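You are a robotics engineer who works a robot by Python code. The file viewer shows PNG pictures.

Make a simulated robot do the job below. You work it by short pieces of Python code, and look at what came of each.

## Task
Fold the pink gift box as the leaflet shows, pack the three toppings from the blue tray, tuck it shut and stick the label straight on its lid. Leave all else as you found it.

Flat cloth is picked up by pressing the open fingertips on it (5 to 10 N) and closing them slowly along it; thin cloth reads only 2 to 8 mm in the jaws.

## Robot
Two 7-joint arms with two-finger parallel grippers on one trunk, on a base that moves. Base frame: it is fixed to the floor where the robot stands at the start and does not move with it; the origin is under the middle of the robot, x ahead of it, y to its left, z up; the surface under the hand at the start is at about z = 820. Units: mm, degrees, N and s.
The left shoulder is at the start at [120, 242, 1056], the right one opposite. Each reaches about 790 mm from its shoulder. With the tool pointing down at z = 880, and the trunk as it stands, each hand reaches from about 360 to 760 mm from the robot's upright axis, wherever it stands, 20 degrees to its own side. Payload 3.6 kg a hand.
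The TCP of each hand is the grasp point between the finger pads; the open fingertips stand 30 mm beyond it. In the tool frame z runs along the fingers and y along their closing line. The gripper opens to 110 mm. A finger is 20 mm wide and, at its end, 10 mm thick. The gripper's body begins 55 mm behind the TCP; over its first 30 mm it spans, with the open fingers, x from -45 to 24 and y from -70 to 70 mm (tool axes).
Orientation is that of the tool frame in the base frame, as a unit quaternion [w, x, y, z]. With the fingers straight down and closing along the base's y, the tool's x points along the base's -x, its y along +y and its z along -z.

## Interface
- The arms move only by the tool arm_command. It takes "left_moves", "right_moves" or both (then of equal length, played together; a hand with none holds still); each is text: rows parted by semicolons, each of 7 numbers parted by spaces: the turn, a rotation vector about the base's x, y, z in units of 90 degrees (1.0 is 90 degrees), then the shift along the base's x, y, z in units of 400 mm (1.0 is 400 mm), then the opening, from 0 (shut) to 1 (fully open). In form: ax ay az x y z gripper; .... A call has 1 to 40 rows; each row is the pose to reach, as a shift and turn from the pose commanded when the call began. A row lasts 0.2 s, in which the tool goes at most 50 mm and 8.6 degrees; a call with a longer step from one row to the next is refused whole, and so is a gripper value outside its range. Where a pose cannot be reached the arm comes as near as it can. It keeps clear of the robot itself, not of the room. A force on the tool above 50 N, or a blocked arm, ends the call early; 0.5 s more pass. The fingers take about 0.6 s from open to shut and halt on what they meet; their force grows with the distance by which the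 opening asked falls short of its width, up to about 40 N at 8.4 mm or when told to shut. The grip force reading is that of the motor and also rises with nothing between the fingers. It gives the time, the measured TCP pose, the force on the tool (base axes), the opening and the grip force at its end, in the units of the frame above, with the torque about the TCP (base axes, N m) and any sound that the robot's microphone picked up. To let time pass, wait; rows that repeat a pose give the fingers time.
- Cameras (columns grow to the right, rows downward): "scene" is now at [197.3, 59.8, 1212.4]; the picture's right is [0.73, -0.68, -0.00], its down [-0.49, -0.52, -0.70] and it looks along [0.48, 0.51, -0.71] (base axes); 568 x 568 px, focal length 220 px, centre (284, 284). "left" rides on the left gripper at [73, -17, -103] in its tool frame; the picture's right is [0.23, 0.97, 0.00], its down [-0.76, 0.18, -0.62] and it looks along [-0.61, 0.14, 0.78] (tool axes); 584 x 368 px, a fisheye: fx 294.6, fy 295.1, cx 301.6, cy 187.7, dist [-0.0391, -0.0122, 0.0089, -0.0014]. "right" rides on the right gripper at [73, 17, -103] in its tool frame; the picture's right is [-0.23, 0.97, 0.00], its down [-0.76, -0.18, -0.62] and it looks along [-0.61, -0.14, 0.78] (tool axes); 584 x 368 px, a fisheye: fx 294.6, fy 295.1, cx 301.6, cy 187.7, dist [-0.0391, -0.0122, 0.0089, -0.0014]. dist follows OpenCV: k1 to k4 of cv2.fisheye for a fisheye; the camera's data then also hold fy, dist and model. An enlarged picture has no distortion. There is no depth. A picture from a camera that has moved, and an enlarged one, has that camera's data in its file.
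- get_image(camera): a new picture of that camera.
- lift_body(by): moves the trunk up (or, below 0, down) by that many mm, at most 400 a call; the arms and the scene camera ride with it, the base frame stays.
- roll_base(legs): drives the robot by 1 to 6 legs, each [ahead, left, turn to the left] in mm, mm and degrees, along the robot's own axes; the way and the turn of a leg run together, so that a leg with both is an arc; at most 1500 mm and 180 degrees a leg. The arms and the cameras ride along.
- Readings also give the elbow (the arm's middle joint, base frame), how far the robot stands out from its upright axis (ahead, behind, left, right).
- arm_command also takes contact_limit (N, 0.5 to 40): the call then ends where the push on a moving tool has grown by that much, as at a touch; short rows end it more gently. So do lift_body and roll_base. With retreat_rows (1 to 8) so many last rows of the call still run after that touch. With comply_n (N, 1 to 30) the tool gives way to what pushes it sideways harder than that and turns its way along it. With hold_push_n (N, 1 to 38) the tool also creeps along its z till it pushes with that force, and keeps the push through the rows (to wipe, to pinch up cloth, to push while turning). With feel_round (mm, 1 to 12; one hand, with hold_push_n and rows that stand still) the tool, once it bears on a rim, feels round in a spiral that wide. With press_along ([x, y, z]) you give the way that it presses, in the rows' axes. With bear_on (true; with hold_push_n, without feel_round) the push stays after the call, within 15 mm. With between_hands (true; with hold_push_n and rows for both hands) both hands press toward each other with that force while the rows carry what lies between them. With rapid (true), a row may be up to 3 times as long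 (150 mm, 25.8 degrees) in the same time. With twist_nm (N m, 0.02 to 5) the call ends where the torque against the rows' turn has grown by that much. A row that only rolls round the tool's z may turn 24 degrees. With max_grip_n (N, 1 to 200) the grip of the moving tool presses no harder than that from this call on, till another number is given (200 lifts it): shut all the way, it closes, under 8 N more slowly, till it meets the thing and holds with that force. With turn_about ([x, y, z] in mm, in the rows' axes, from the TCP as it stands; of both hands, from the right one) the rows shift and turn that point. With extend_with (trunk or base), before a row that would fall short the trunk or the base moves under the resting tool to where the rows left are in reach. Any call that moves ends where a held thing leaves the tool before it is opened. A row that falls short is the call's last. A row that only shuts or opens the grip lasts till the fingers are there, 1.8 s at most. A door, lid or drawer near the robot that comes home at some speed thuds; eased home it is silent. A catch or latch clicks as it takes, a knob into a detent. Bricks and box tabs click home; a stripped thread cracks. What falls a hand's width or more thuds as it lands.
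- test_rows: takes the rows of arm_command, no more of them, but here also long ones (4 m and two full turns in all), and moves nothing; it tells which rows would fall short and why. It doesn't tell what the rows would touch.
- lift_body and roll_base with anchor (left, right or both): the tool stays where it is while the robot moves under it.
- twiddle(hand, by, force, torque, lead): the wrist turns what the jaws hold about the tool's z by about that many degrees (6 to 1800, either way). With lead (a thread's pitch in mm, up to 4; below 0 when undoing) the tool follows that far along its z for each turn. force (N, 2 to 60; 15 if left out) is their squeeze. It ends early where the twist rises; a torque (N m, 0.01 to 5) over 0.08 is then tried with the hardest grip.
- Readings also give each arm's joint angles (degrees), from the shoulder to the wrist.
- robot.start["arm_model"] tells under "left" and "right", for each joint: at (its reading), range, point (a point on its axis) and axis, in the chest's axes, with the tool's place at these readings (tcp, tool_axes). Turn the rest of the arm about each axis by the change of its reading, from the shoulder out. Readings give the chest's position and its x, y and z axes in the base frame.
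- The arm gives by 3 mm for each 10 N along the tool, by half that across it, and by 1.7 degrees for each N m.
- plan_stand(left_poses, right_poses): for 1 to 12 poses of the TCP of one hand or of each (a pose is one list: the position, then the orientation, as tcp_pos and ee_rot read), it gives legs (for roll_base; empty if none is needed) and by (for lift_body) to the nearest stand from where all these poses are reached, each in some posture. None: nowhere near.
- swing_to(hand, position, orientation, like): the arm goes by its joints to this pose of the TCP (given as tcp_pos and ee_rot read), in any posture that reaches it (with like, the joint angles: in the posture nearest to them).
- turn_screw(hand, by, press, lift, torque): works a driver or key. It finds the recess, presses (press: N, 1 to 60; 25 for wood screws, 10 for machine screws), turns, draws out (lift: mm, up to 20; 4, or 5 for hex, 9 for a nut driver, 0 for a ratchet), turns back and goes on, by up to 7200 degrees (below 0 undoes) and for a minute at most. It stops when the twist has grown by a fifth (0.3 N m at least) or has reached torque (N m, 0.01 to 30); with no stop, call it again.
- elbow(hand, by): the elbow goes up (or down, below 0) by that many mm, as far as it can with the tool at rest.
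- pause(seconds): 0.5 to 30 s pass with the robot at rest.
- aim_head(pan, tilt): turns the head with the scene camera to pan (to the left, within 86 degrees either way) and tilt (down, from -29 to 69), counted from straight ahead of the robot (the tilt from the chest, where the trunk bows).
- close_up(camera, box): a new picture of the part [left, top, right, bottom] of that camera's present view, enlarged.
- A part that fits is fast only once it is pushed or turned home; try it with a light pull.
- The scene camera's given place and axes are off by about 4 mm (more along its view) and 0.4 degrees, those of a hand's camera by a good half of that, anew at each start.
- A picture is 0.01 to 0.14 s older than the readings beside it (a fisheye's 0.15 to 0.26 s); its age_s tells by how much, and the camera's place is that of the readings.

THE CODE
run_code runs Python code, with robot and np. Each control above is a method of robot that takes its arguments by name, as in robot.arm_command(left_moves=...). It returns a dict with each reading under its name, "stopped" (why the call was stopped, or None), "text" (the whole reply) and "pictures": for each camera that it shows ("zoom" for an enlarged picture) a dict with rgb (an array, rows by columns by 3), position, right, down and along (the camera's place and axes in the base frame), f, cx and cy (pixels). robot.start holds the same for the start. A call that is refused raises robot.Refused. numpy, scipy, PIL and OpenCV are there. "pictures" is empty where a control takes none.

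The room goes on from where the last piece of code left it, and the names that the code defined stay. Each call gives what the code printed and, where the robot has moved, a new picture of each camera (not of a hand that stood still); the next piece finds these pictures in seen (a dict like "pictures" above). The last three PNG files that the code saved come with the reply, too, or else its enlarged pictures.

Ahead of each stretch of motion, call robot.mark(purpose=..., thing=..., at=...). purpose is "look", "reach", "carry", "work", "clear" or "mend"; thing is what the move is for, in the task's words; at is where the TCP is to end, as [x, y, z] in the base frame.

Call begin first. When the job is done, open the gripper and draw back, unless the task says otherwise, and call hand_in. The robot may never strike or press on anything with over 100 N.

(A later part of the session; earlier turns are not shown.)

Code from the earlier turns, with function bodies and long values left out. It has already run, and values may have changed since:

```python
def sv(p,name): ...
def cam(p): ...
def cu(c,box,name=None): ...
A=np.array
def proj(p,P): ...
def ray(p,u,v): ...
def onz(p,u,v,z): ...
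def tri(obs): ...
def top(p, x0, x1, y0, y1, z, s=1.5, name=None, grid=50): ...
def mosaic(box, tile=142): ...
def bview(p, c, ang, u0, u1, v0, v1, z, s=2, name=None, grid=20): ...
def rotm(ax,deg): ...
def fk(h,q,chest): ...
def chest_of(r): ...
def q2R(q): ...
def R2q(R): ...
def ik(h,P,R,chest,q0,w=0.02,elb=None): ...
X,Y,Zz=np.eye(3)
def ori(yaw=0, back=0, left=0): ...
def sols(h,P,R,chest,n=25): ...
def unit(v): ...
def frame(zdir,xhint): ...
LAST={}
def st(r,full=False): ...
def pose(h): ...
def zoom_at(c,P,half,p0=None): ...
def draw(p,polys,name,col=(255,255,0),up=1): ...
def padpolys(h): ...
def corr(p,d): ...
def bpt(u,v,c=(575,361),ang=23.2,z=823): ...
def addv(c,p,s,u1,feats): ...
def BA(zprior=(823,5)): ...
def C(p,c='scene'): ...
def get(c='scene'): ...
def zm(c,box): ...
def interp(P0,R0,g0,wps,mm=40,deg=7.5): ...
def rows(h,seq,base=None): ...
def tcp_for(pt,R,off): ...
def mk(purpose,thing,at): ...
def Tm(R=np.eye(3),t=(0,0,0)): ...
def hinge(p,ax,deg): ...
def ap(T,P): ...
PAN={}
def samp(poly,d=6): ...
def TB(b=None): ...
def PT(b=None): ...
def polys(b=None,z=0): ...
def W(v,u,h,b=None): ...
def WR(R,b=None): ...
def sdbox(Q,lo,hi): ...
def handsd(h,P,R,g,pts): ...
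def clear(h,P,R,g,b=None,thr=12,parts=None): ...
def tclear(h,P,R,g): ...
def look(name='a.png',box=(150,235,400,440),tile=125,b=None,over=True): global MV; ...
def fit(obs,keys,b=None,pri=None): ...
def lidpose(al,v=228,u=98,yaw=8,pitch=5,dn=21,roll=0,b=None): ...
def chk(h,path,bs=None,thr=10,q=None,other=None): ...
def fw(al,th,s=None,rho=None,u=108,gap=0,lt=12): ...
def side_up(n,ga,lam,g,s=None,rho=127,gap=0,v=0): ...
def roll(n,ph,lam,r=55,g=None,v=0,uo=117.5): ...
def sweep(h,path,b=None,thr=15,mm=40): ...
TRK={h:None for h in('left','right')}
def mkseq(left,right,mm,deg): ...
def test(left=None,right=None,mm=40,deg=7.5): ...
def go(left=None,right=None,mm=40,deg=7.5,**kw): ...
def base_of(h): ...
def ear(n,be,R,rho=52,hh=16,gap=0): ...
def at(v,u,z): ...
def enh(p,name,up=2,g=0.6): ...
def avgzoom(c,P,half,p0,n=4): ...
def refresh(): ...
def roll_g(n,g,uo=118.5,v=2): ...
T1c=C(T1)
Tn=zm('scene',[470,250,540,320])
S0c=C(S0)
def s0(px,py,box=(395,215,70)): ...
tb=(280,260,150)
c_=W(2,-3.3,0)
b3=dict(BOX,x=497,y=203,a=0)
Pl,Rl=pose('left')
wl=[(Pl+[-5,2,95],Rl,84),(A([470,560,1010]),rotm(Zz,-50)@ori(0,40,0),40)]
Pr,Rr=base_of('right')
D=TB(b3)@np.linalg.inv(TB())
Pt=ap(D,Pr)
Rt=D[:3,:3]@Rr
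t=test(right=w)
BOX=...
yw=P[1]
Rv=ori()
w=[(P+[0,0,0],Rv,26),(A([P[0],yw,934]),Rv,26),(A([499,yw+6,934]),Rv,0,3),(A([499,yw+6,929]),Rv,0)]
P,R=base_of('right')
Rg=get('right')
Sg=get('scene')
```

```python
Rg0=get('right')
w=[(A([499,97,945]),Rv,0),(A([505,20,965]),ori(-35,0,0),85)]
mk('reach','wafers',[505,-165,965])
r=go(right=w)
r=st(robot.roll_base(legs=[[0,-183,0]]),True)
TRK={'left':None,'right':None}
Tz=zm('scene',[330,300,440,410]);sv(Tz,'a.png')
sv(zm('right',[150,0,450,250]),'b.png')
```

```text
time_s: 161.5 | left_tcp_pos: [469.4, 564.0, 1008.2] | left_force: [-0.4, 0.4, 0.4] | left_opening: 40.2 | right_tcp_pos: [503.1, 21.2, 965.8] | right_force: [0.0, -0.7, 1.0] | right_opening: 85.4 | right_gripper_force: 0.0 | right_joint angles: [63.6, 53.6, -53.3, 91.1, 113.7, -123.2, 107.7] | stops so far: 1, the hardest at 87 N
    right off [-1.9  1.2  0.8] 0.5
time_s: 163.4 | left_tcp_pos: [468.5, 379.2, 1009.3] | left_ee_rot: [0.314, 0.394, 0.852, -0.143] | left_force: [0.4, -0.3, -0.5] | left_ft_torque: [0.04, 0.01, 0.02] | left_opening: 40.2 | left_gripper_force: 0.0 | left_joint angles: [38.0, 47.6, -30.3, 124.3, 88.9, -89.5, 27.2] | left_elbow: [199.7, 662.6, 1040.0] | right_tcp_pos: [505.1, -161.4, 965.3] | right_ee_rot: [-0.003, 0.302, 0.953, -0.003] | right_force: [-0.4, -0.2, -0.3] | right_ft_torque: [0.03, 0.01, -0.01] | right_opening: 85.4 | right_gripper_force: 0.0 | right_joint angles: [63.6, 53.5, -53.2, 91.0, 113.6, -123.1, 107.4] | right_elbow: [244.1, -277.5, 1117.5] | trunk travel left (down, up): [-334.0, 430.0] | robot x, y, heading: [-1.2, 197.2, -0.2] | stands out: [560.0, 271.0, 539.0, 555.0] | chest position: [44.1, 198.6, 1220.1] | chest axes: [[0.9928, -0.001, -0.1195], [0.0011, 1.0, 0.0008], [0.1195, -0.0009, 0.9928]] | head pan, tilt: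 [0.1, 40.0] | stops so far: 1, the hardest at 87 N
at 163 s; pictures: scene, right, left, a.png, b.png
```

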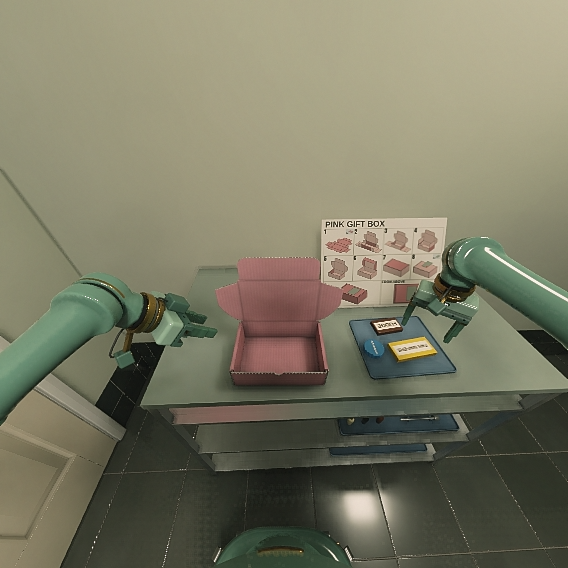

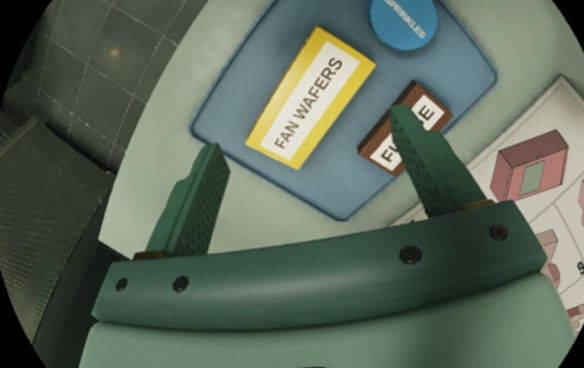

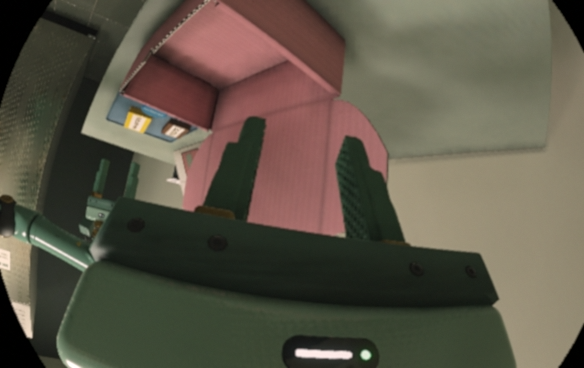

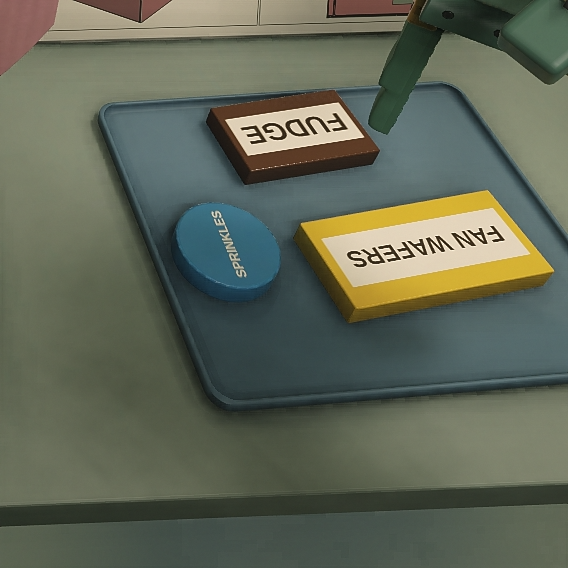

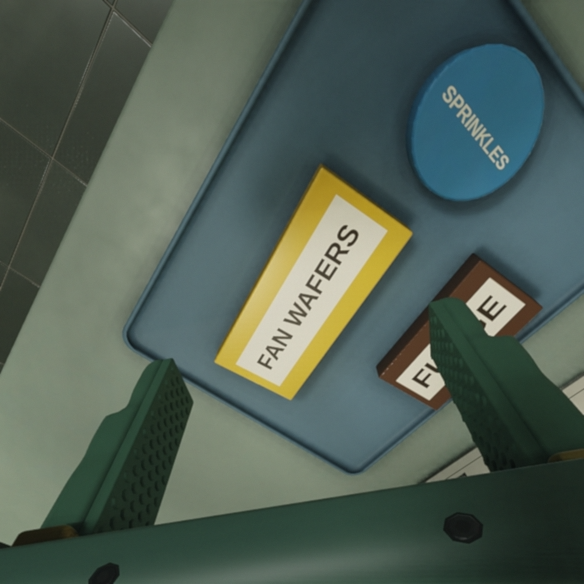

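```python
Rz=zm('right',[150,0,450,250])
Wf=[tri([(Tz,*a),(Rz,*b),s0(*c,tb)]) for a,b,c in[((300,224),(411,233),(198,257)),((488,191),(291,399),(389,229)),((554,271),(215,361),(441,304)),((355,309),(322,167),(235,340))]]
for X_,e in Wf:print(np.round(X_,1),np.round(e,1))
Fd=[tri([(Tz,*a),s0(*c,tb)]) for a,c in[((211,108),(139,155)),((334,90),(262,141)),((379,150),(293,192)),((249,171),(162,211))]]
for X_,e in Fd:print(np.round(X_,1),np.round(e,1))
print(tri([(Tz,228,244),(Rz,478,127),s0(124,279,tb)]))
top(Tz,430,680,-290,0,842,3,'a.png',grid=20)
look('b.png',box=(170,230,400,420),tile=125);
```

```text
[ 538.4 -114.   835.8] [0.6 3.2 2.7]
[ 557.2 -229.4  840.3] [0.9 2.1 1.1]
[ 504.5 -239.5  840. ] [1.  2.  1.1]
[ 484.4 -123.7  835.6] [0.9 2.5 1.7]
[620.4 -86.8 840.6] [0.2 0.2]
[ 639.  -172.5  835.4] [0. 0.]
[ 590.1 -180.1  837.1] [0.4 0.4]
[574.  -95.6 838.2] [0.2 0.2]
(array([524.85576509, -68.26320065, 835.52633774]), [np.float64(0.697728684808828), np.float64(1.4906788551745744), np.float64(0.9205587829922192)])
at 163 s; pictures: a.png, b.png
```

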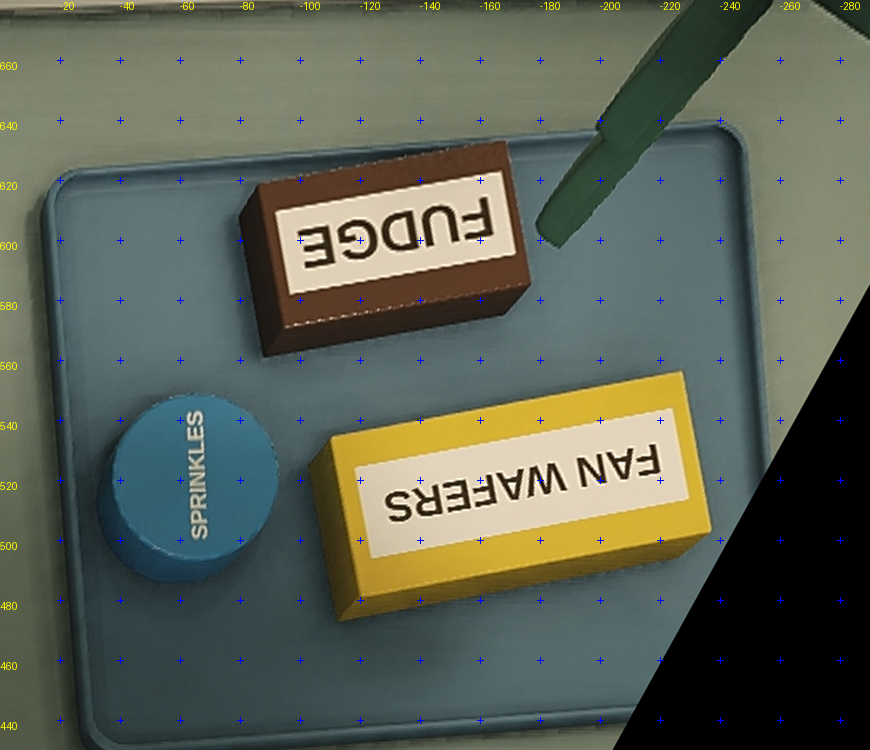

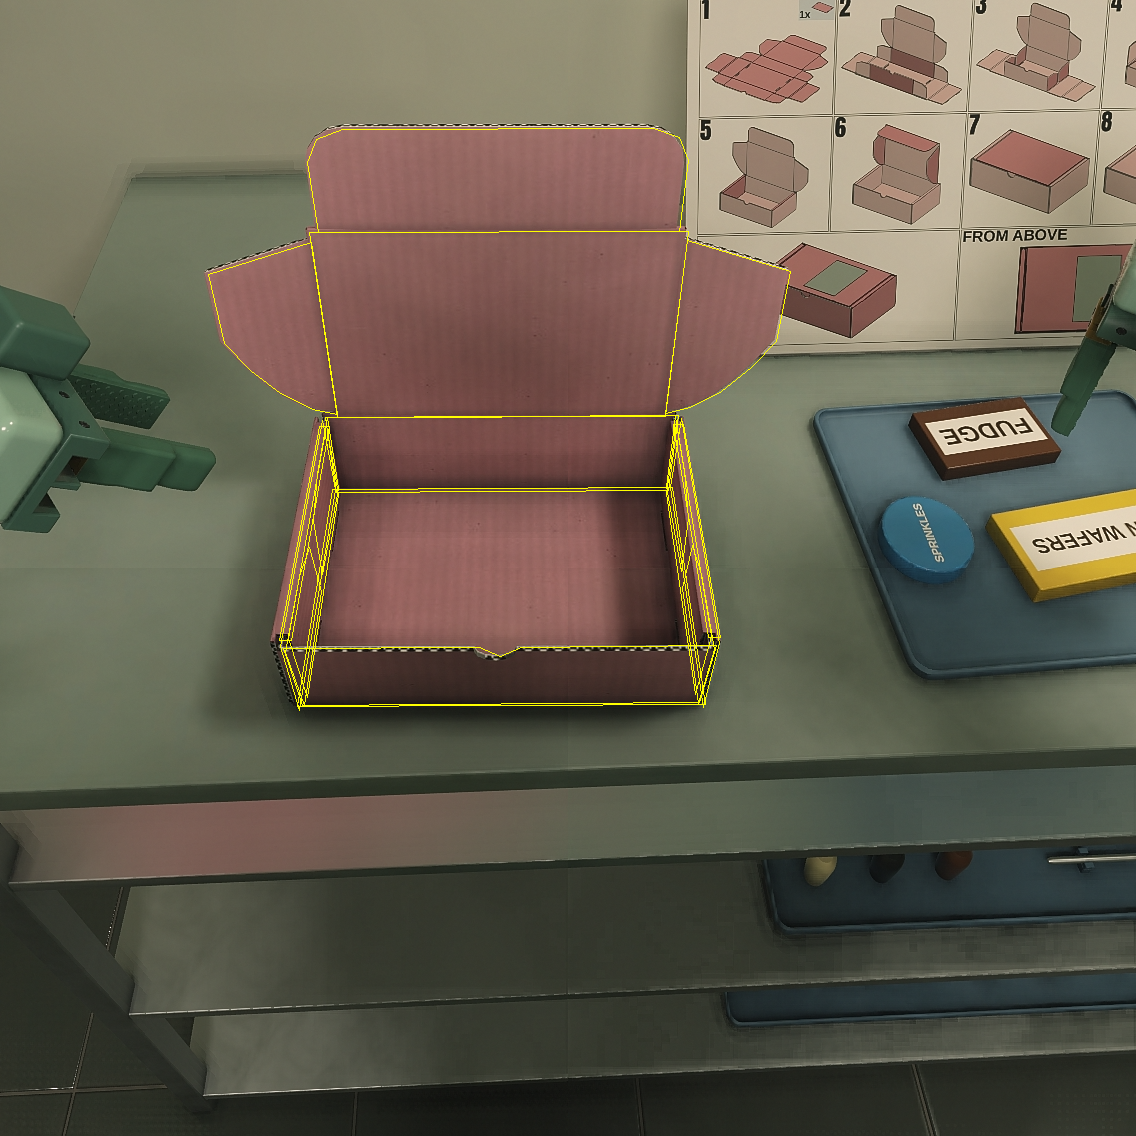

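```python
BOX=fit([(MV,'fL',(261,166),(206,271)),(MV,'fR',(261,-166),(790,270)),(MV,'lid',(289.4,104.6),(307,229)),(MV,'lid',(289.4,-104.6),(687,229)),(MV,'F',(-144.4,11,-1.4),(476,650)),(MV,'F',(-144.4,-11,-1.4),(517,650)),(MV,'F',(-74,-112.7,-2),(703,708)),(MV,'F',(-74,112.7,-2),(297,708)),(MV,'base',(74,107.6),(339,490)),(MV,'base',(74,-107.6),(661,490))],['x','y','a','B','F','lid'])
def rect(px):
    Q=A([onz(Tz,*p,836.5) for p in px]);d=(Q[1]-Q[0]+Q[2]-Q[3])/2
    return Q.mean(0),np.degrees(np.arctan2(d[0],-d[1])),np.linalg.norm(d),np.linalg.norm((Q[0]-Q[3]+Q[1]-Q[2])/2)
WA=rect([(300,224),(488,191),(554,271),(355,309)]);FU=rect([(211,108),(334,90),(379,150),(249,171)]);SP=onz(Tz,228,244,836)
print(WA,FU,SP)
Rp=ori(WA[1]-90);Pp=A([WA[0][0],WA[0][1],856.])
Rq=ori(BOX['a']);Pq=W(6,52,0);Pq[2]=857
w=[(Pp+[0,0,40],Rp,74),(Pp,Rp,74,2)]
carry=[(Pp+[0,0,50],Rp,0),(A([505,-90,950]),ori(-60),0),(A([495,170,955]),ori(-8),0),(Pq+[0,0,88],Rq,0),(Pq+[0,0,8],Rq,0,3)]
t=test(right=w+carry)
mk('reach','wafers',Pp)
if 'every' in t:
    r=go(right=w);r=go(right=[(Pp,Rp,0)],max_grip_n=20)
```

```text
{'x': 496.3, 'y': 204.4, 'a': -0.2, 'B': 85.9, 'F': 87.6, 'lid': -1.2} res [ 0.6  0.3 -1.   0.2  1.   0.5 -0.8  0.1 -0.1  0.   0.7 -0.  -3.3  0.2
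  1.5  1.1  2.5  0.1 -1.  -0.5]
(array([ 522.19078247, -176.95280917,  836.5       ]), np.float64(10.548631240795459), np.float64(120.44184720609884), np.float64(54.18822714294691)) (array([ 606.76320765, -134.31629149,  836.5       ]), np.float64(9.981882178503101), np.float64(84.68222933365692), np.float64(48.923123057187546)) [525.33935812 -67.9887842  836.        ]
26 rows: every row is in reach
time_s: 165.9 | left_tcp_pos: [468.2, 381.1, 1008.1] | left_force: [0.0, -0.2, 0.5] | left_opening: 40.2 | right_tcp_pos: [521.3, -174.7, 856.7] | right_force: [0.2, 0.1, -0.8] | right_opening: 74.1 | right_gripper_force: 0.0 | right_joint angles: [56.1, 48.0, -56.0, 76.5, 96.8, -103.2, 133.0] | stops so far: 1, the hardest at 87 N
    right off [-0.9  2.3  0.7] 0.4
time_s: 167.2 | left_tcp_pos: [468.3, 381.2, 1008.1] | left_force: [-0.4, -0.7, 0.2] | left_mean force: [-0.03, 0.17, 0.26] | left_opening: 40.2 | right_tcp_pos: [520.6, -176.8, 855.8] | right_force: [0.5, -0.3, 1.1] | right_mean force: [0.02, -0.12, 0.05] | right_opening: 53.4 | right_gripper_force: 18.2 | right_joint angles: [56.1, 48.1, -56.0, 76.7, 96.9, -103.2, 133.1] | stops so far: 1, the hardest at 87 N
    right off [-1.6  0.2 -0.2] 0.4
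at 167 s; pictures: scene, right
```

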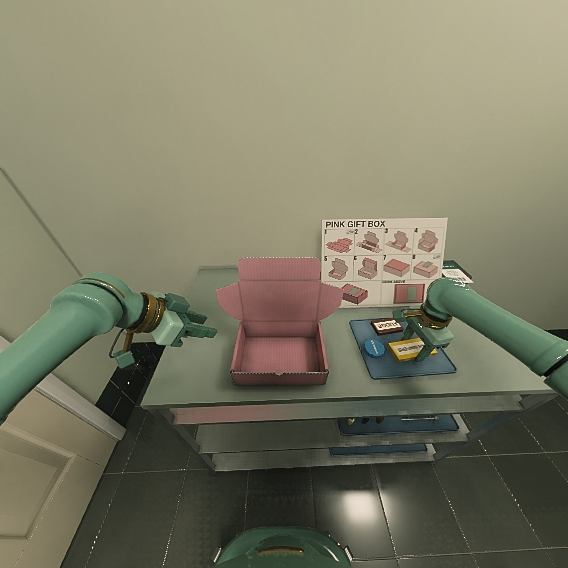

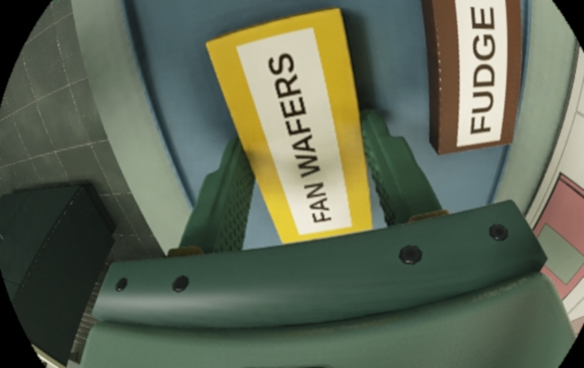

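```python
Pq=W(3,52,0);Pq[2]=857
carry=[(Pp+[0,0,50],Rp,0),(A([505,-90,950]),ori(-60),0),(A([495,170,955]),ori(-8),0),(Pq+[0,0,88],Rq,0),(Pq+[0,0,6],Rq,0,3)]
mk('carry','wafers',Pq)
r=go(right=carry)
if not r['stopped']: r=go(right=[(Pq+[0,0,-5],Rq,0,3)],contact_limit=4)
```

```text
time_s: 171.3 | left_tcp_pos: [468.3, 381.3, 1008.2] | left_force: [-0.5, 0.9, -0.6] | left_opening: 40.2 | right_tcp_pos: [498.4, 256.4, 864.8] | right_force: [0.2, 0.8, -0.4] | right_opening: 53.4 | right_gripper_force: 18.1 | right_joint angles: [64.5, -6.8, -68.6, 58.6, 86.3, -112.2, 95.2] | stops so far: 1, the hardest at 87 N
    right off [-1.1  0.   1.8] 0.3
time_s: 172.6 | left_tcp_pos: [468.2, 381.3, 1008.1] | left_force: [0.7, 0.4, -0.1] | left_opening: 40.2 | right_tcp_pos: [498.7, 256.4, 855.4] | right_force: [0.1, 0.8, -1.2] | right_opening: 53.4 | right_gripper_force: 18.0 | right_joint angles: [63.7, -7.0, -68.9, 57.6, 84.9, -110.7, 94.0] | stops so far: 1, the hardest at 87 N | stopped in row 3 (right hand): the force on the tool changed by as much as was asked; the commanded pose now lies on the row's line, as far along as the tool got
    right off [-0.8  0.   3.4] 0.3
at 173 s; pictures: scene, right
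```

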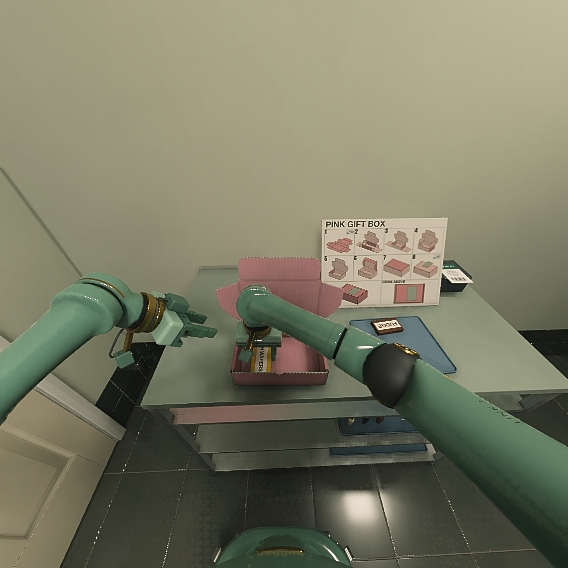

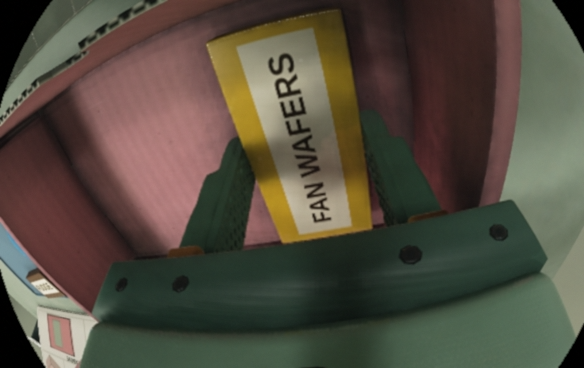

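```python
P,R=pose('right')
Rp=rotm(Zz,FU[1])@ori(0,10,0);Pp=A([FU[0][0],FU[0][1],827.5])-30*Rp[:,2]
w=[(P,R,66),(P+[0,0,85],R,66),(A([495,-30,945]),Rp,100),(Pp+[0,0,45],Rp,102),(Pp,Rp,102,2)]
Rq=rotm(Zz,BOX['a'])@ori(0,10,0);Pq=W(-28,-41,0);Pq[2]=827.5;Pq=Pq-30*Rq[:,2]
carry=[(Pp+[-10,0,55],Rp,0),(A([480,-30,945]),Rq,0),(Pq+[0,0,88],Rq,0),(Pq+[0,0,6],Rq,0,3)]
t=test(right=w+carry);sweep('right',w[1:])
print(clear('right',Pq,Rq,93,thr=20))
mk('reach','fudge',Pp)
if 'every' in t:
    r=go(right=w);r=go(right=[(Pp,Rp,0)],max_grip_n=20)
```

```text
32 rows: every row is in reach
right sweep {'T:f+': (6.6, 30)}
{'f+:base': 3.4, 'f-:base': 3.4, 'body:F': 17.5, 'f-:eFR': 8.8, 'body:eFR': 18.5, 'f-:SR': 11.6, 'body:SR': 17.8, 'f-:TR': 5.1, 'body:TR': 14.4, 'f-:IR': 5.1, 'body:IR': 14.4}
time_s: 176.9 | left_tcp_pos: [468.3, 381.1, 1008.1] | left_force: [0.3, 0.2, -0.5] | left_opening: 40.2 | right_tcp_pos: [601.5, -136.9, 858.3] | right_force: [0.5, 0.3, 0.1] | right_opening: 101.7 | right_gripper_force: 0.1 | right_joint angles: [56.2, 32.9, -43.0, 62.4, 80.1, -97.9, 34.1] | stops so far: 1, the hardest at 87 N
    right off [-0.1 -1.7  1.3] 0.5
time_s: 177.8 | left_tcp_pos: [468.3, 381.2, 1008.1] | left_force: [0.0, -0.6, 0.7] | left_mean force: [0.04, -0.05, 0.02] | left_opening: 40.2 | right_tcp_pos: [601.3, -136.9, 858.2] | right_force: [1.2, 0.8, -0.1] | right_mean force: [0.17, 0.04, 0.28] | right_opening: 84.3 | right_gripper_force: 12.8 | right_joint angles: [56.2, 33.0, -43.0, 62.5, 80.1, -97.9, 34.2] | stops so far: 1, the hardest at 87 N
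    right off [-0.3 -1.7  1.2] 0.5
at 178 s; pictures: scene, right
```

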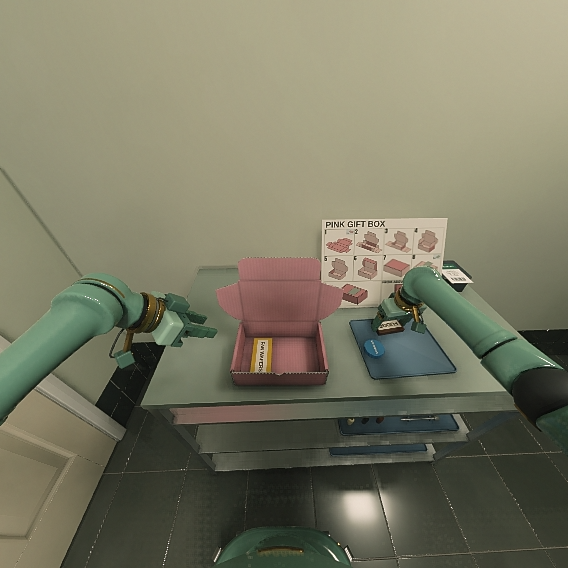

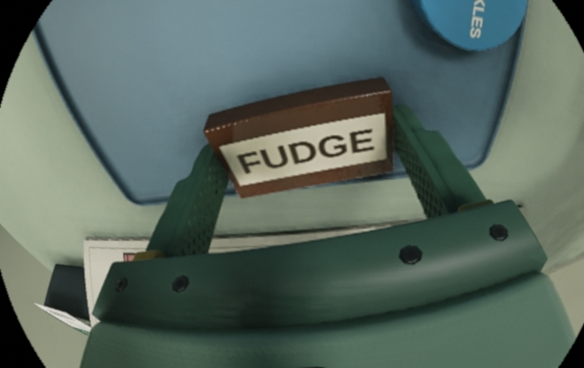

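```python
Pq=W(-28,-39,0);Pq[2]=828.3;Pq=Pq-30*Rq[:,2]
carry=[(Pp+[-10,0,55],Rp,0),(A([480,-30,948]),Rq,0),(Pq+[0,0,88],Rq,0),(Pq+[0,0,6],Rq,0,3)]
mk('carry','fudge',Pq)
r=go(right=carry)
if not r['stopped']: r=go(right=[(Pq+[0,0,-5],Rq,0,3)],contact_limit=4)
```

```text
time_s: 181.1 | left_tcp_pos: [468.3, 381.2, 1008.2] | left_force: [0.2, -0.4, 0.2] | left_opening: 40.2 | right_tcp_pos: [462.1, 164.3, 861.1] | right_force: [-1.5, -0.4, -0.1] | right_opening: 84.1 | right_gripper_force: 18.7 | right_joint angles: [54.7, 14.3, -67.5, 93.7, 80.5, -118.4, 105.6] | stops so far: 1, the hardest at 87 N
    right off [-0.9 -1.2 -2.7] 0.8
time_s: 182.3 | left_tcp_pos: [468.0, 381.2, 1008.2] | left_force: [0.5, 0.1, 0.2] | left_opening: 40.2 | right_tcp_pos: [462.1, 164.4, 857.1] | right_force: [0.7, 0.1, 0.4] | right_opening: 84.1 | right_gripper_force: 18.6 | right_joint angles: [54.3, 14.2, -67.7, 93.3, 79.5, -117.6, 105.1] | stops so far: 1, the hardest at 87 N | stopped in row 3 (right hand): the force on the tool changed by as much as was asked; the commanded pose now lies on the row's line, as far along as the tool got
    right off [-0.9 -1.1  4.3] 0.7
at 182 s; pictures: scene, right
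```

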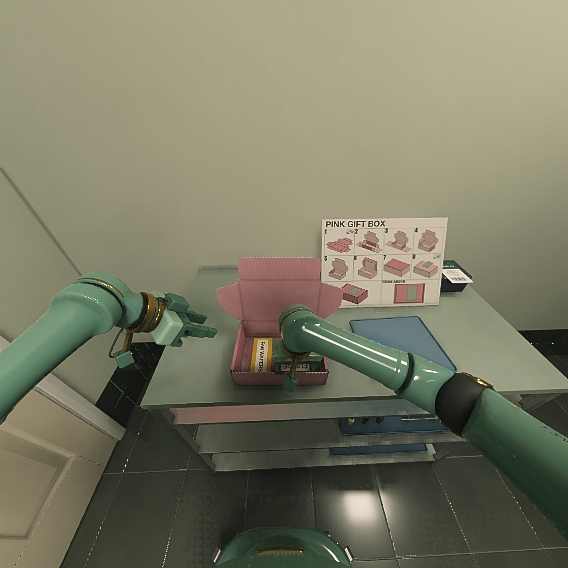

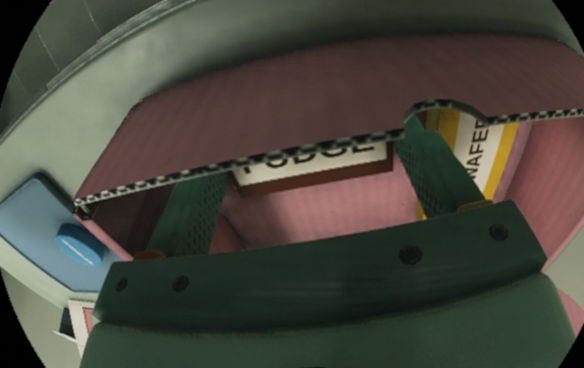

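```python
print(pose('right'), pose('left'))
print(BOX)
print(SP)
```

```text
(array([462.1, 164.4, 857.1]), array([[-0.98585702, -0.00581334,  0.16748775],
       [-0.00614965,  0.99997998, -0.00148937],
       [-0.16747574, -0.00249829, -0.98587303]])) (array([ 468. ,  381.2, 1008.2]), array([[-0.4924299 ,  0.76103921,  0.42229388],
       [ 0.58146443,  0.64869499, -0.49101316],
       [-0.64762019,  0.0037593 , -0.76195404]]))
{'x': 496.30794905248746, 'y': 204.40759372692108, 'z': 822.4, 'a': -0.20291847685536543, 'B': 85.87432652196293, 'lid': -1.2460014355711164, 'fL': 0, 'fR': 0, 'eBL': 90, 'eBR': 90, 'F': 87.56673713690651, 'eFL': 90, 'SL': 90, 'TL': 90, 'IL': 90, 'eFR': 90, 'SR': 90, 'TR': 90, 'IR': 90}
[525.33935812 -67.9887842  836.        ]
at 182 s; pictures: none, as the robot has not moved
```

```python
for n in PAN: print(n, PAN[n])
p=get('scene'); sv(p,'s.png')
p=get('right'); sv(p,'r.png')
look('a.png',(170,230,400,420),over=False)
```

```text
base (None, None, None, [(-74, -115.5), (74, -115.5), (74, 115.5), (-74, 115.5)])
F ('base', (-74, 0, -1.4), (0, 1, 0), [(-74, -112.7), (-74, 112.7), (-144.4, 112.7), (-144.4, 11), (-134, 0), (-144.4, -11), (-144.4, -112.7)])
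B ('base', (74, 0, -1.4), (0, -1, 0), [(74, -112.7), (74, 112.7), (144.4, 112.7), (144.4, -112.7)])
lid ('B', (144.4, 0, -1.4), (0, -1, 0), [(144.4, -104.6), (144.4, 104.6), (289.4, 104.6), (289.4, -104.6)])
tuck ('lid', (289.4, 0, -1.4), (0, -1, 0), [(289.4, -100), (289.4, 100), (335, 100), (349, 94), (354.8, 80), (354.8, -80), (349, -94), (335, -100)])
eFL ('F', (0, 112.7, -1.4), (1, 0, 0), [(-77, 112.7), (-77, 182), (-127.5, 182), (-140, 157), (-143, 112.7)])
eBL ('B', (0, 112.7, -1.4), (1, 0, 0), [(77, 112.7), (77, 182), (127.5, 182), (140, 157), (143, 112.7)])
fL ('lid', (0, 104.6, -1.4), (1, 0, 0), [(147, 104.6), (152, 120), (166, 138), (186, 154), (208, 166), (261, 166), (283, 104.6)])
SL ('base', (0, 115.5, -1.4), (1, 0, 0), [(-75.5, 115.5), (75.5, 115.5), (75.5, 187), (-75.5, 187)])
TL ('SL', (0, 187, -1.4), (1, 0, 0), [(-71.5, 187), (71.5, 187), (71.5, 193.5), (-71.5, 193.5)])
IL ('TL', (0, 193.5, -1.4), (1, 0, 0), [(-71.5, 193.5), (71.5, 193.5), (69, 262.5), (-69, 262.5)])
eFR ('F', (0, -112.7, -1.4), (-1, 0, 0), [(-77, -112.7), (-77, -182), (-127.5, -182), (-140, -157), (-143, -112.7)])
eBR ('B', (0, -112.7, -1.4), (-1, 0, 0), [(77, -112.7), (77, -182), (127.5, -182), (140, -157), (143, -112.7)])
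fR ('lid', (0, -104.6, -1.4), (-1, 0, 0), [(147, -104.6), (152, -120), (166, -138), (186, -154), (208, -166), (261, -166), (283, -104.6)])
SR ('base', (0, -115.5, -1.4), (-1, 0, 0), [(-75.5, -115.5), (75.5, -115.5), (75.5, -187), (-75.5, -187)])
TR ('SR', (0, -187, -1.4), (-1, 0, 0), [(-71.5, -187), (71.5, -187), (71.5, -193.5), (-71.5, -193.5)])
IR ('TR', (0, -193.5, -1.4), (-1, 0, 0), [(-71.5, -193.5), (71.5, -193.5), (69, -262.5), (-69, -262.5)])
at 182 s; pictures: s.png, r.png, a.png
```

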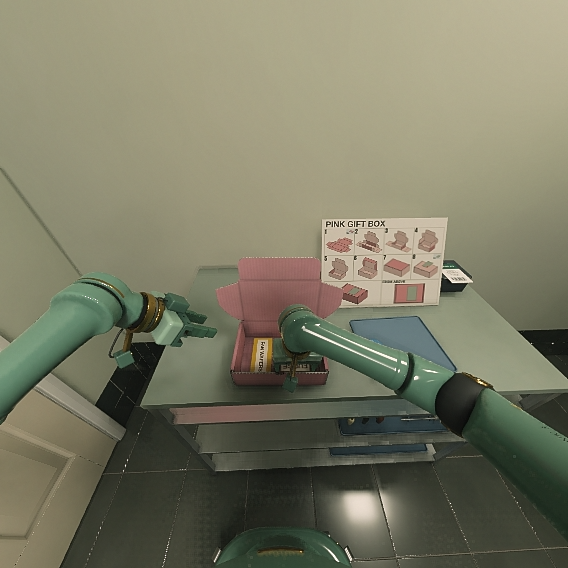

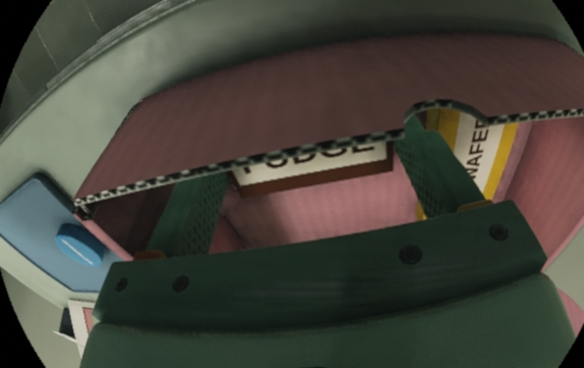

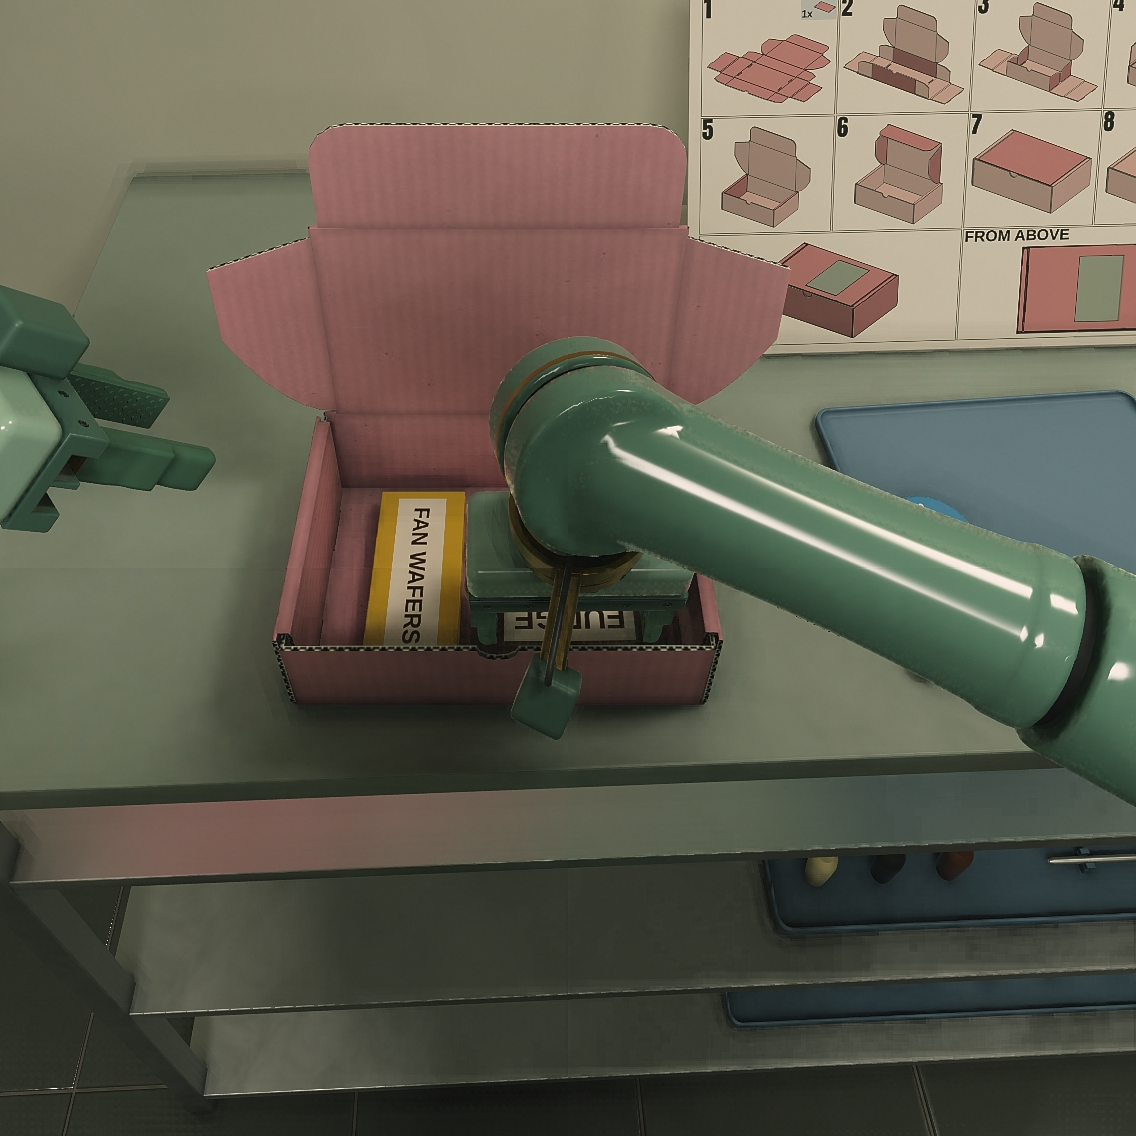

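```python
P0,R0=pose('right')
print(LAST['right_joint angles'])
for yaw in (40,-40):
    Rs=ori(yaw,10,0)
    Pg=tcp_for([SP[0],SP[1],828.5],Rs,[0,0,28])
    path=[(P0,R0,93,2),(P0+A([0,0,45]),R0,93),(P0+A([3,-10,88]),R0,93),(A([500,40,955]),ori(yaw*0.6,10,0),80),(Pg+A([0,0,55]),Rs,72)]
    print(yaw,Pg)
    chk('right',path)
    sweep('right',path,thr=8)
    for s in (1,-1):
        for sx in (1,-1):
            print(np.round(Pg+Rs@A([10*sx,s*46,30]),1),end=' ')
    print()
```

```text
[54.3, 14.2, -67.7, 93.3, 79.5, -117.6, 105.1]
40 [520.47720914 -67.9887842  856.07461708]
0  [462. 164. 857.] [  54   14  -68   93   79 -117  105] 0 elb [ 298.  -91. 1017.] {'f+:base': 3.5, 'f-:base': 3.6, 'f-:eFR': 9.6, 'f-:TR': 5.9, 'f-:IR': 5.9} {'f+': 6.5, 'f-': 7.1} 
1  [462. 164. 902.] [  60   15  -68   97   89 -124  112] 0 elb [ 315.  -96. 1040.] {'f-:TR': 7.4, 'f-:IR': 7.4} {} 
2  [465. 154. 945.] [  66   17  -68  101   99 -129  117] 0 elb [ 330. -108. 1069.] {} {} 
3  [500  40 955] [  61   32  -57  103   99 -127   78] 0 elb [ 298. -184. 1069.] {} {} 
4  [520. -68. 911.] [  53   42  -49   97   90 -114   37] 0 elb [ 253. -233. 1060.] {} {} 
right sweep {'f+:base': (3.5, 0), 'f-:base': (3.6, 0), 'T:f+': (6.5, 1), 'T:f-': (6.8, 0), 'f-:TR': (5.9, 1), 'f-:IR': (5.9, 1)}
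[489.  -39.2 820.1] [504.1 -26.3 822.7] [ 547.3 -109.7  830.3] [562.3 -96.8 833. ] 
-40 [520.47720914 -67.9887842  856.07461708]
0  [462. 164. 857.] [  54   14  -68   93   79 -117  105] 0 elb [ 298.  -91. 1017.] {'f+:base': 3.5, 'f-:base': 3.6, 'f-:eFR': 9.6, 'f-:TR': 5.9, 'f-:IR': 5.9} {'f+': 6.5, 'f-': 7.1} 
1  [462. 164. 902.] [  60   15  -68   97   89 -124  112] 0 elb [ 315.  -96. 1040.] {'f-:TR': 7.4, 'f-:IR': 7.4} {} 
2  [465. 154. 945.] [  66   17  -68  101   99 -129  117] 0 elb [ 330. -108. 1069.] {} {} 
3  [500  40 955] [  64   33  -60  103   99 -124  125] 0 elb [ 302. -189. 1080.] {} {} 
4  [520. -68. 911.] [  56   44  -53   97   91 -110  117] 0 elb [ 256. -239. 1071.] {} {} 
right sweep {'f+:base': (3.5, 0), 'f-:base': (3.6, 0), 'T:f+': (6.5, 1), 'T:f-': (6.8, 0), 'f-:TR': (5.9, 1), 'f-:IR': (5.9, 1)}
[547.3 -26.3 830.3] [562.3 -39.2 833. ] [489.  -96.8 820.1] [ 504.1 -109.7  822.7]
at 182 s; pictures: none, as the robot has not moved
```

```python
Rs=rotm(Zz,-45)@ori(0,10,0)
Pg=tcp_for([SP[0],SP[1],828.5],Rs,[0,0,28])
mk('clear','fudge',P0+A([3,-10,88]))
r=go(right=[(P0,R0,93,1),(P0,R0,93,2),(P0+A([0,0,45]),R0,93,2),(P0+A([3,-10,88]),R0,93)])
mk('reach','sprinkles',Pg)
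path=[(A([498,40,952]),rotm(Zz,-24)@ori(0,10,0),80),(Pg+A([-3,8,62]),Rs,70)]
r=go(right=path)
p=get('right'); 
def circ(c,r,n=40): return A([[c[0]+r*np.cos(t),c[1]+r*np.sin(t),c[2]] for t in np.linspace(0,2*np.pi,n)])
draw(p,[circ(SP,27.5)],'r.png',up=2)
look('a.png',(170,230,400,420),over=False)
```

```text
time_s: 184.4 | left_tcp_pos: [468.3, 381.3, 1007.9] | left_force: [-0.3, 0.2, 0.5] | left_opening: 40.2 | right_tcp_pos: [464.2, 154.4, 944.8] | right_force: [0.6, -0.3, -0.5] | right_opening: 93.2 | right_gripper_force: 0.0 | right_joint angles: [65.0, 17.2, -67.2, 101.5, 99.0, -130.1, 118.5] | stops so far: 1, the hardest at 87 N
    right off [-0.9  0.  -0.3] 0.4
time_s: 187.0 | left_tcp_pos: [468.3, 381.1, 1008.1] | left_force: [0.6, 0.0, 0.1] | left_opening: 40.2 | right_tcp_pos: [519.0, -55.8, 918.2] | right_force: [-0.3, -0.2, -0.4] | right_opening: 69.8 | right_gripper_force: 0.1 | right_joint angles: [59.8, 39.5, -57.5, 95.7, 94.3, -121.8, 131.4] | stops so far: 1, the hardest at 87 N
    right off [0.1 0.8 0.1] 0.5
at 187 s; pictures: scene, right, r.png, a.png
```

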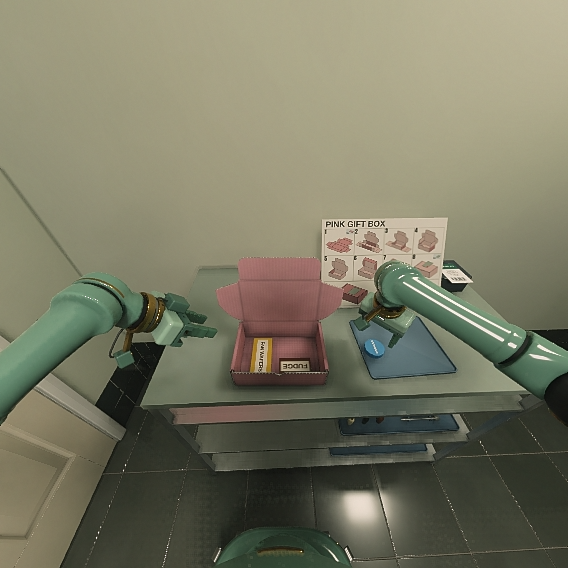

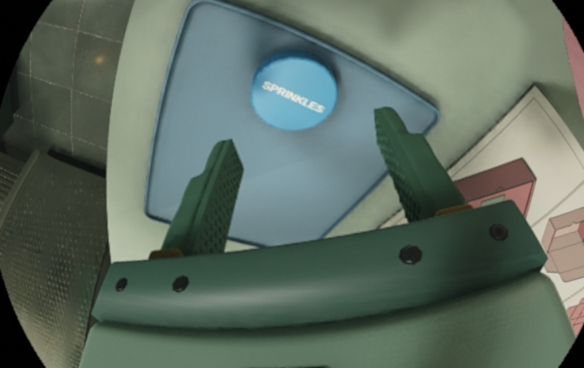

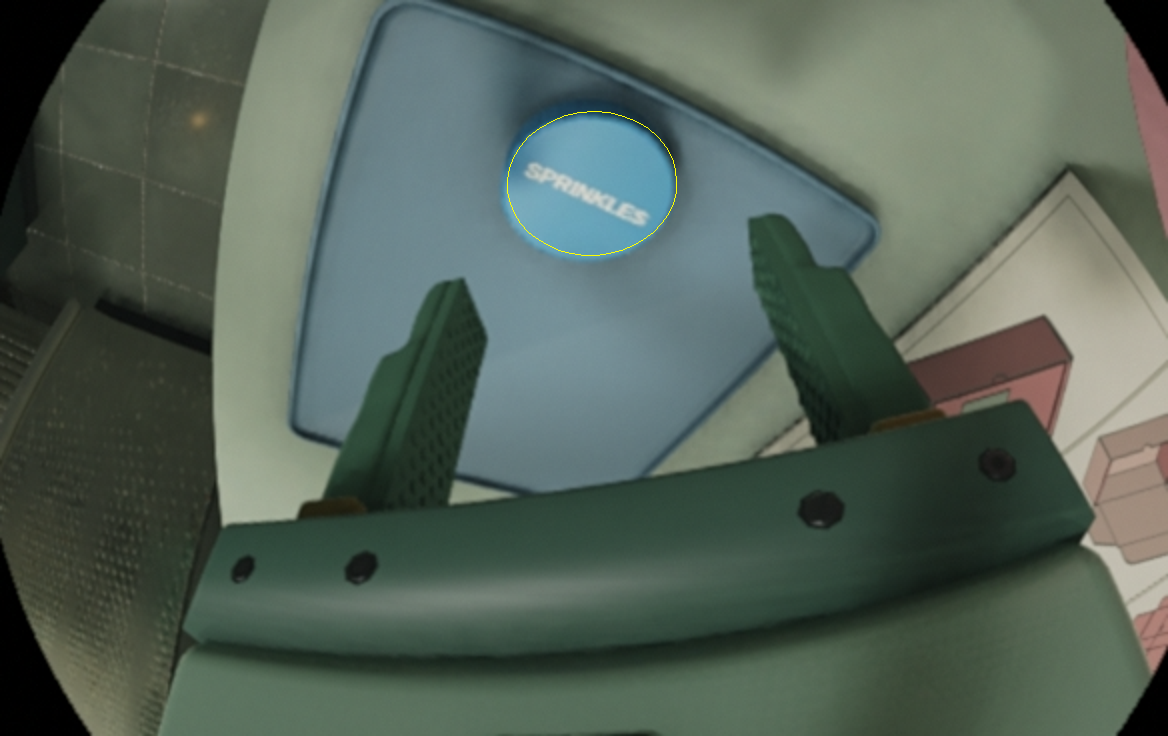

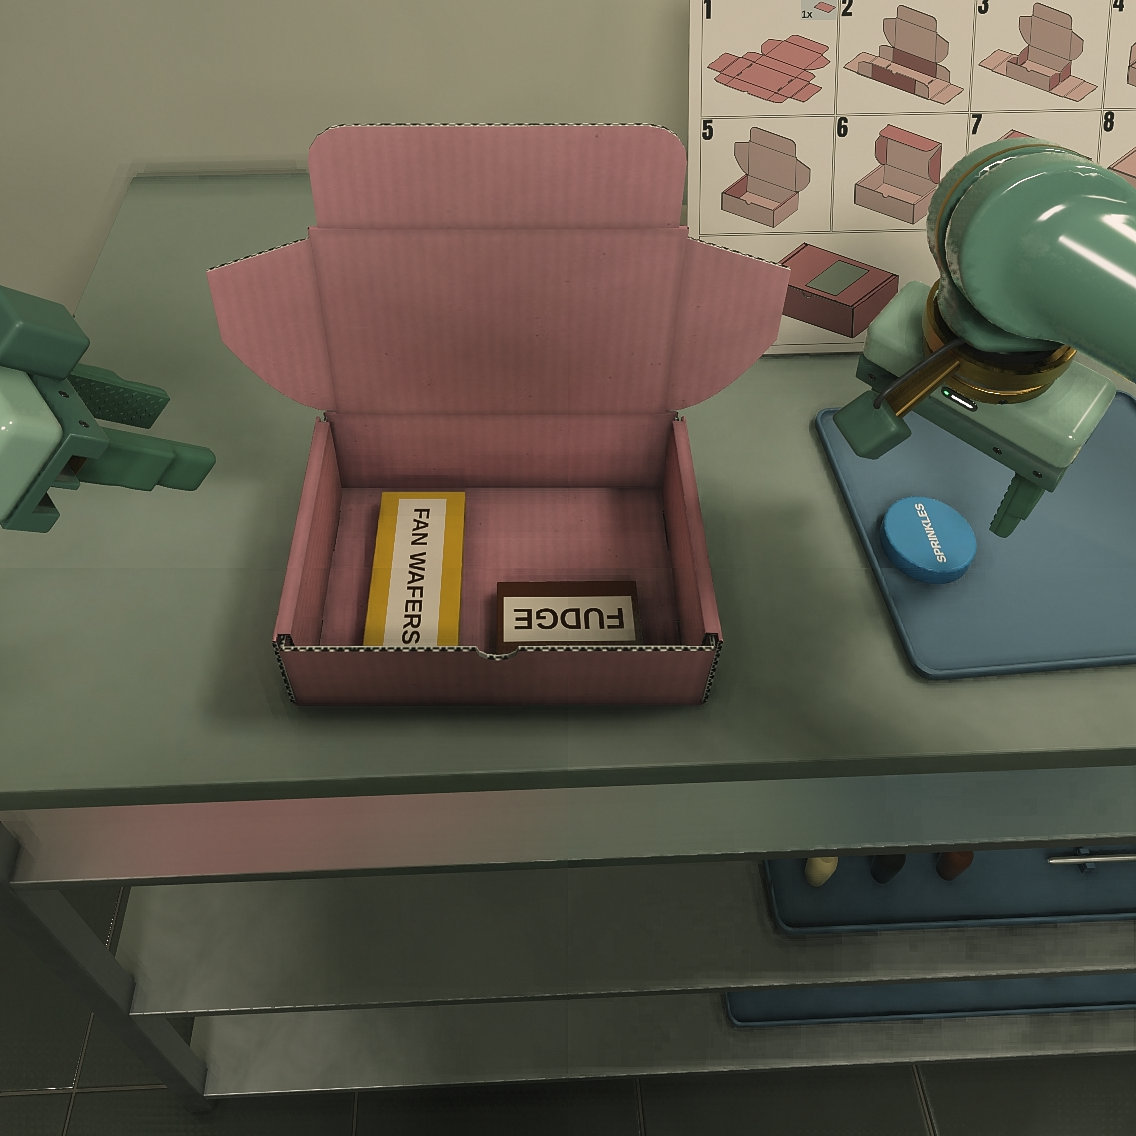

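```python
p=get('right')
c1=onz(p,(590/2,186/2),836); print(c1)
SP=A(c1).reshape(-1)[:3]
Pg=tcp_for([SP[0],SP[1],828.0],Rs,[0,0,28])
def foot(P,R,g):
    return [A([P+R@A([x,s*y,30]) for x,y in((-10,g/2),(10,g/2),(10,g/2+10),(-10,g/2+10))]) for s in(1,-1)]
F=foot(Pg,Rs,68);print(np.round(F,1))
draw(p,F+[circ(SP,27.5)],'r.png',up=2)
print(onz(p,(700/2,115/2),826),onz(p,(690/2,122/2),822))
# fudge / wafers in box
for nm,uv,z in (('fudge BL',(497,583),845),('fudge BR',(637,581),845),('waf BR',(465,491),850),('waf BL',(382,491),850)):
    Q=A(onz(MV,uv,z)).reshape(-1);print(nm,np.round(np.linalg.inv(TB())@np.r_[Q,1],1))
```

```text
Traceback (most recent call last):
  File "code98", line 3, in <module>
    c1=onz(p,(590/2,186/2),836); print(c1)
TypeError: onz() missing 1 required positional argument: 'z'
at 187 s; pictures: none, as the robot has not moved
```

```python
c1=onz(p,590/2,186/2,836); print(c1)
SP=A(c1).reshape(-1)[:3]
Pg=tcp_for([SP[0],SP[1],828.0],Rs,[0,0,28])
def foot(P,R,g):
    return [A([P+R@A([x,s*y,30]) for x,y in((-10,g/2),(10,g/2),(10,g/2+10),(-10,g/2+10))]) for s in(1,-1)]
F=foot(Pg,Rs,68);print(np.round(F,1))
draw(p,F+[circ(SP,27.5)],'r.png',up=2)
print(onz(p,700/2,115/2,826),onz(p,690/2,122/2,822))
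for nm,uv,z in (('fudge BL',(497,583),845),('fudge BR',(637,581),845),('waf BR',(465,491),850),('waf BL',(382,491),850)):
    Q=A(onz(MV,*uv,z)).reshape(-1);print(nm,np.round(np.linalg.inv(TB())@np.r_[Q,1],1))
```

```text
[524.23068052 -67.65575067 836.        ]
[[[ 555.5  -50.8  827.8]
  [ 541.6  -36.9  824.3]
  [ 548.6  -29.8  824.3]
  [ 562.6  -43.8  827.8]]

 [[ 507.4  -98.9  827.8]
  [ 493.5  -85.   824.3]
  [ 486.4  -92.1  824.3]
  [ 500.3 -106.   827.8]]]
[543.27214136 -30.38792897 826.        ] [543.67985545 -35.39372182 822.        ]
fudge BL [-10.3   2.5  22.6   1. ]
fudge BR [ -9.2 -81.5  22.6   1. ]
waf BR [52.5 23.9 27.6  1. ]
waf BL [52.6 77.3 27.6  1. ]
at 187 s; pictures: r.png
```

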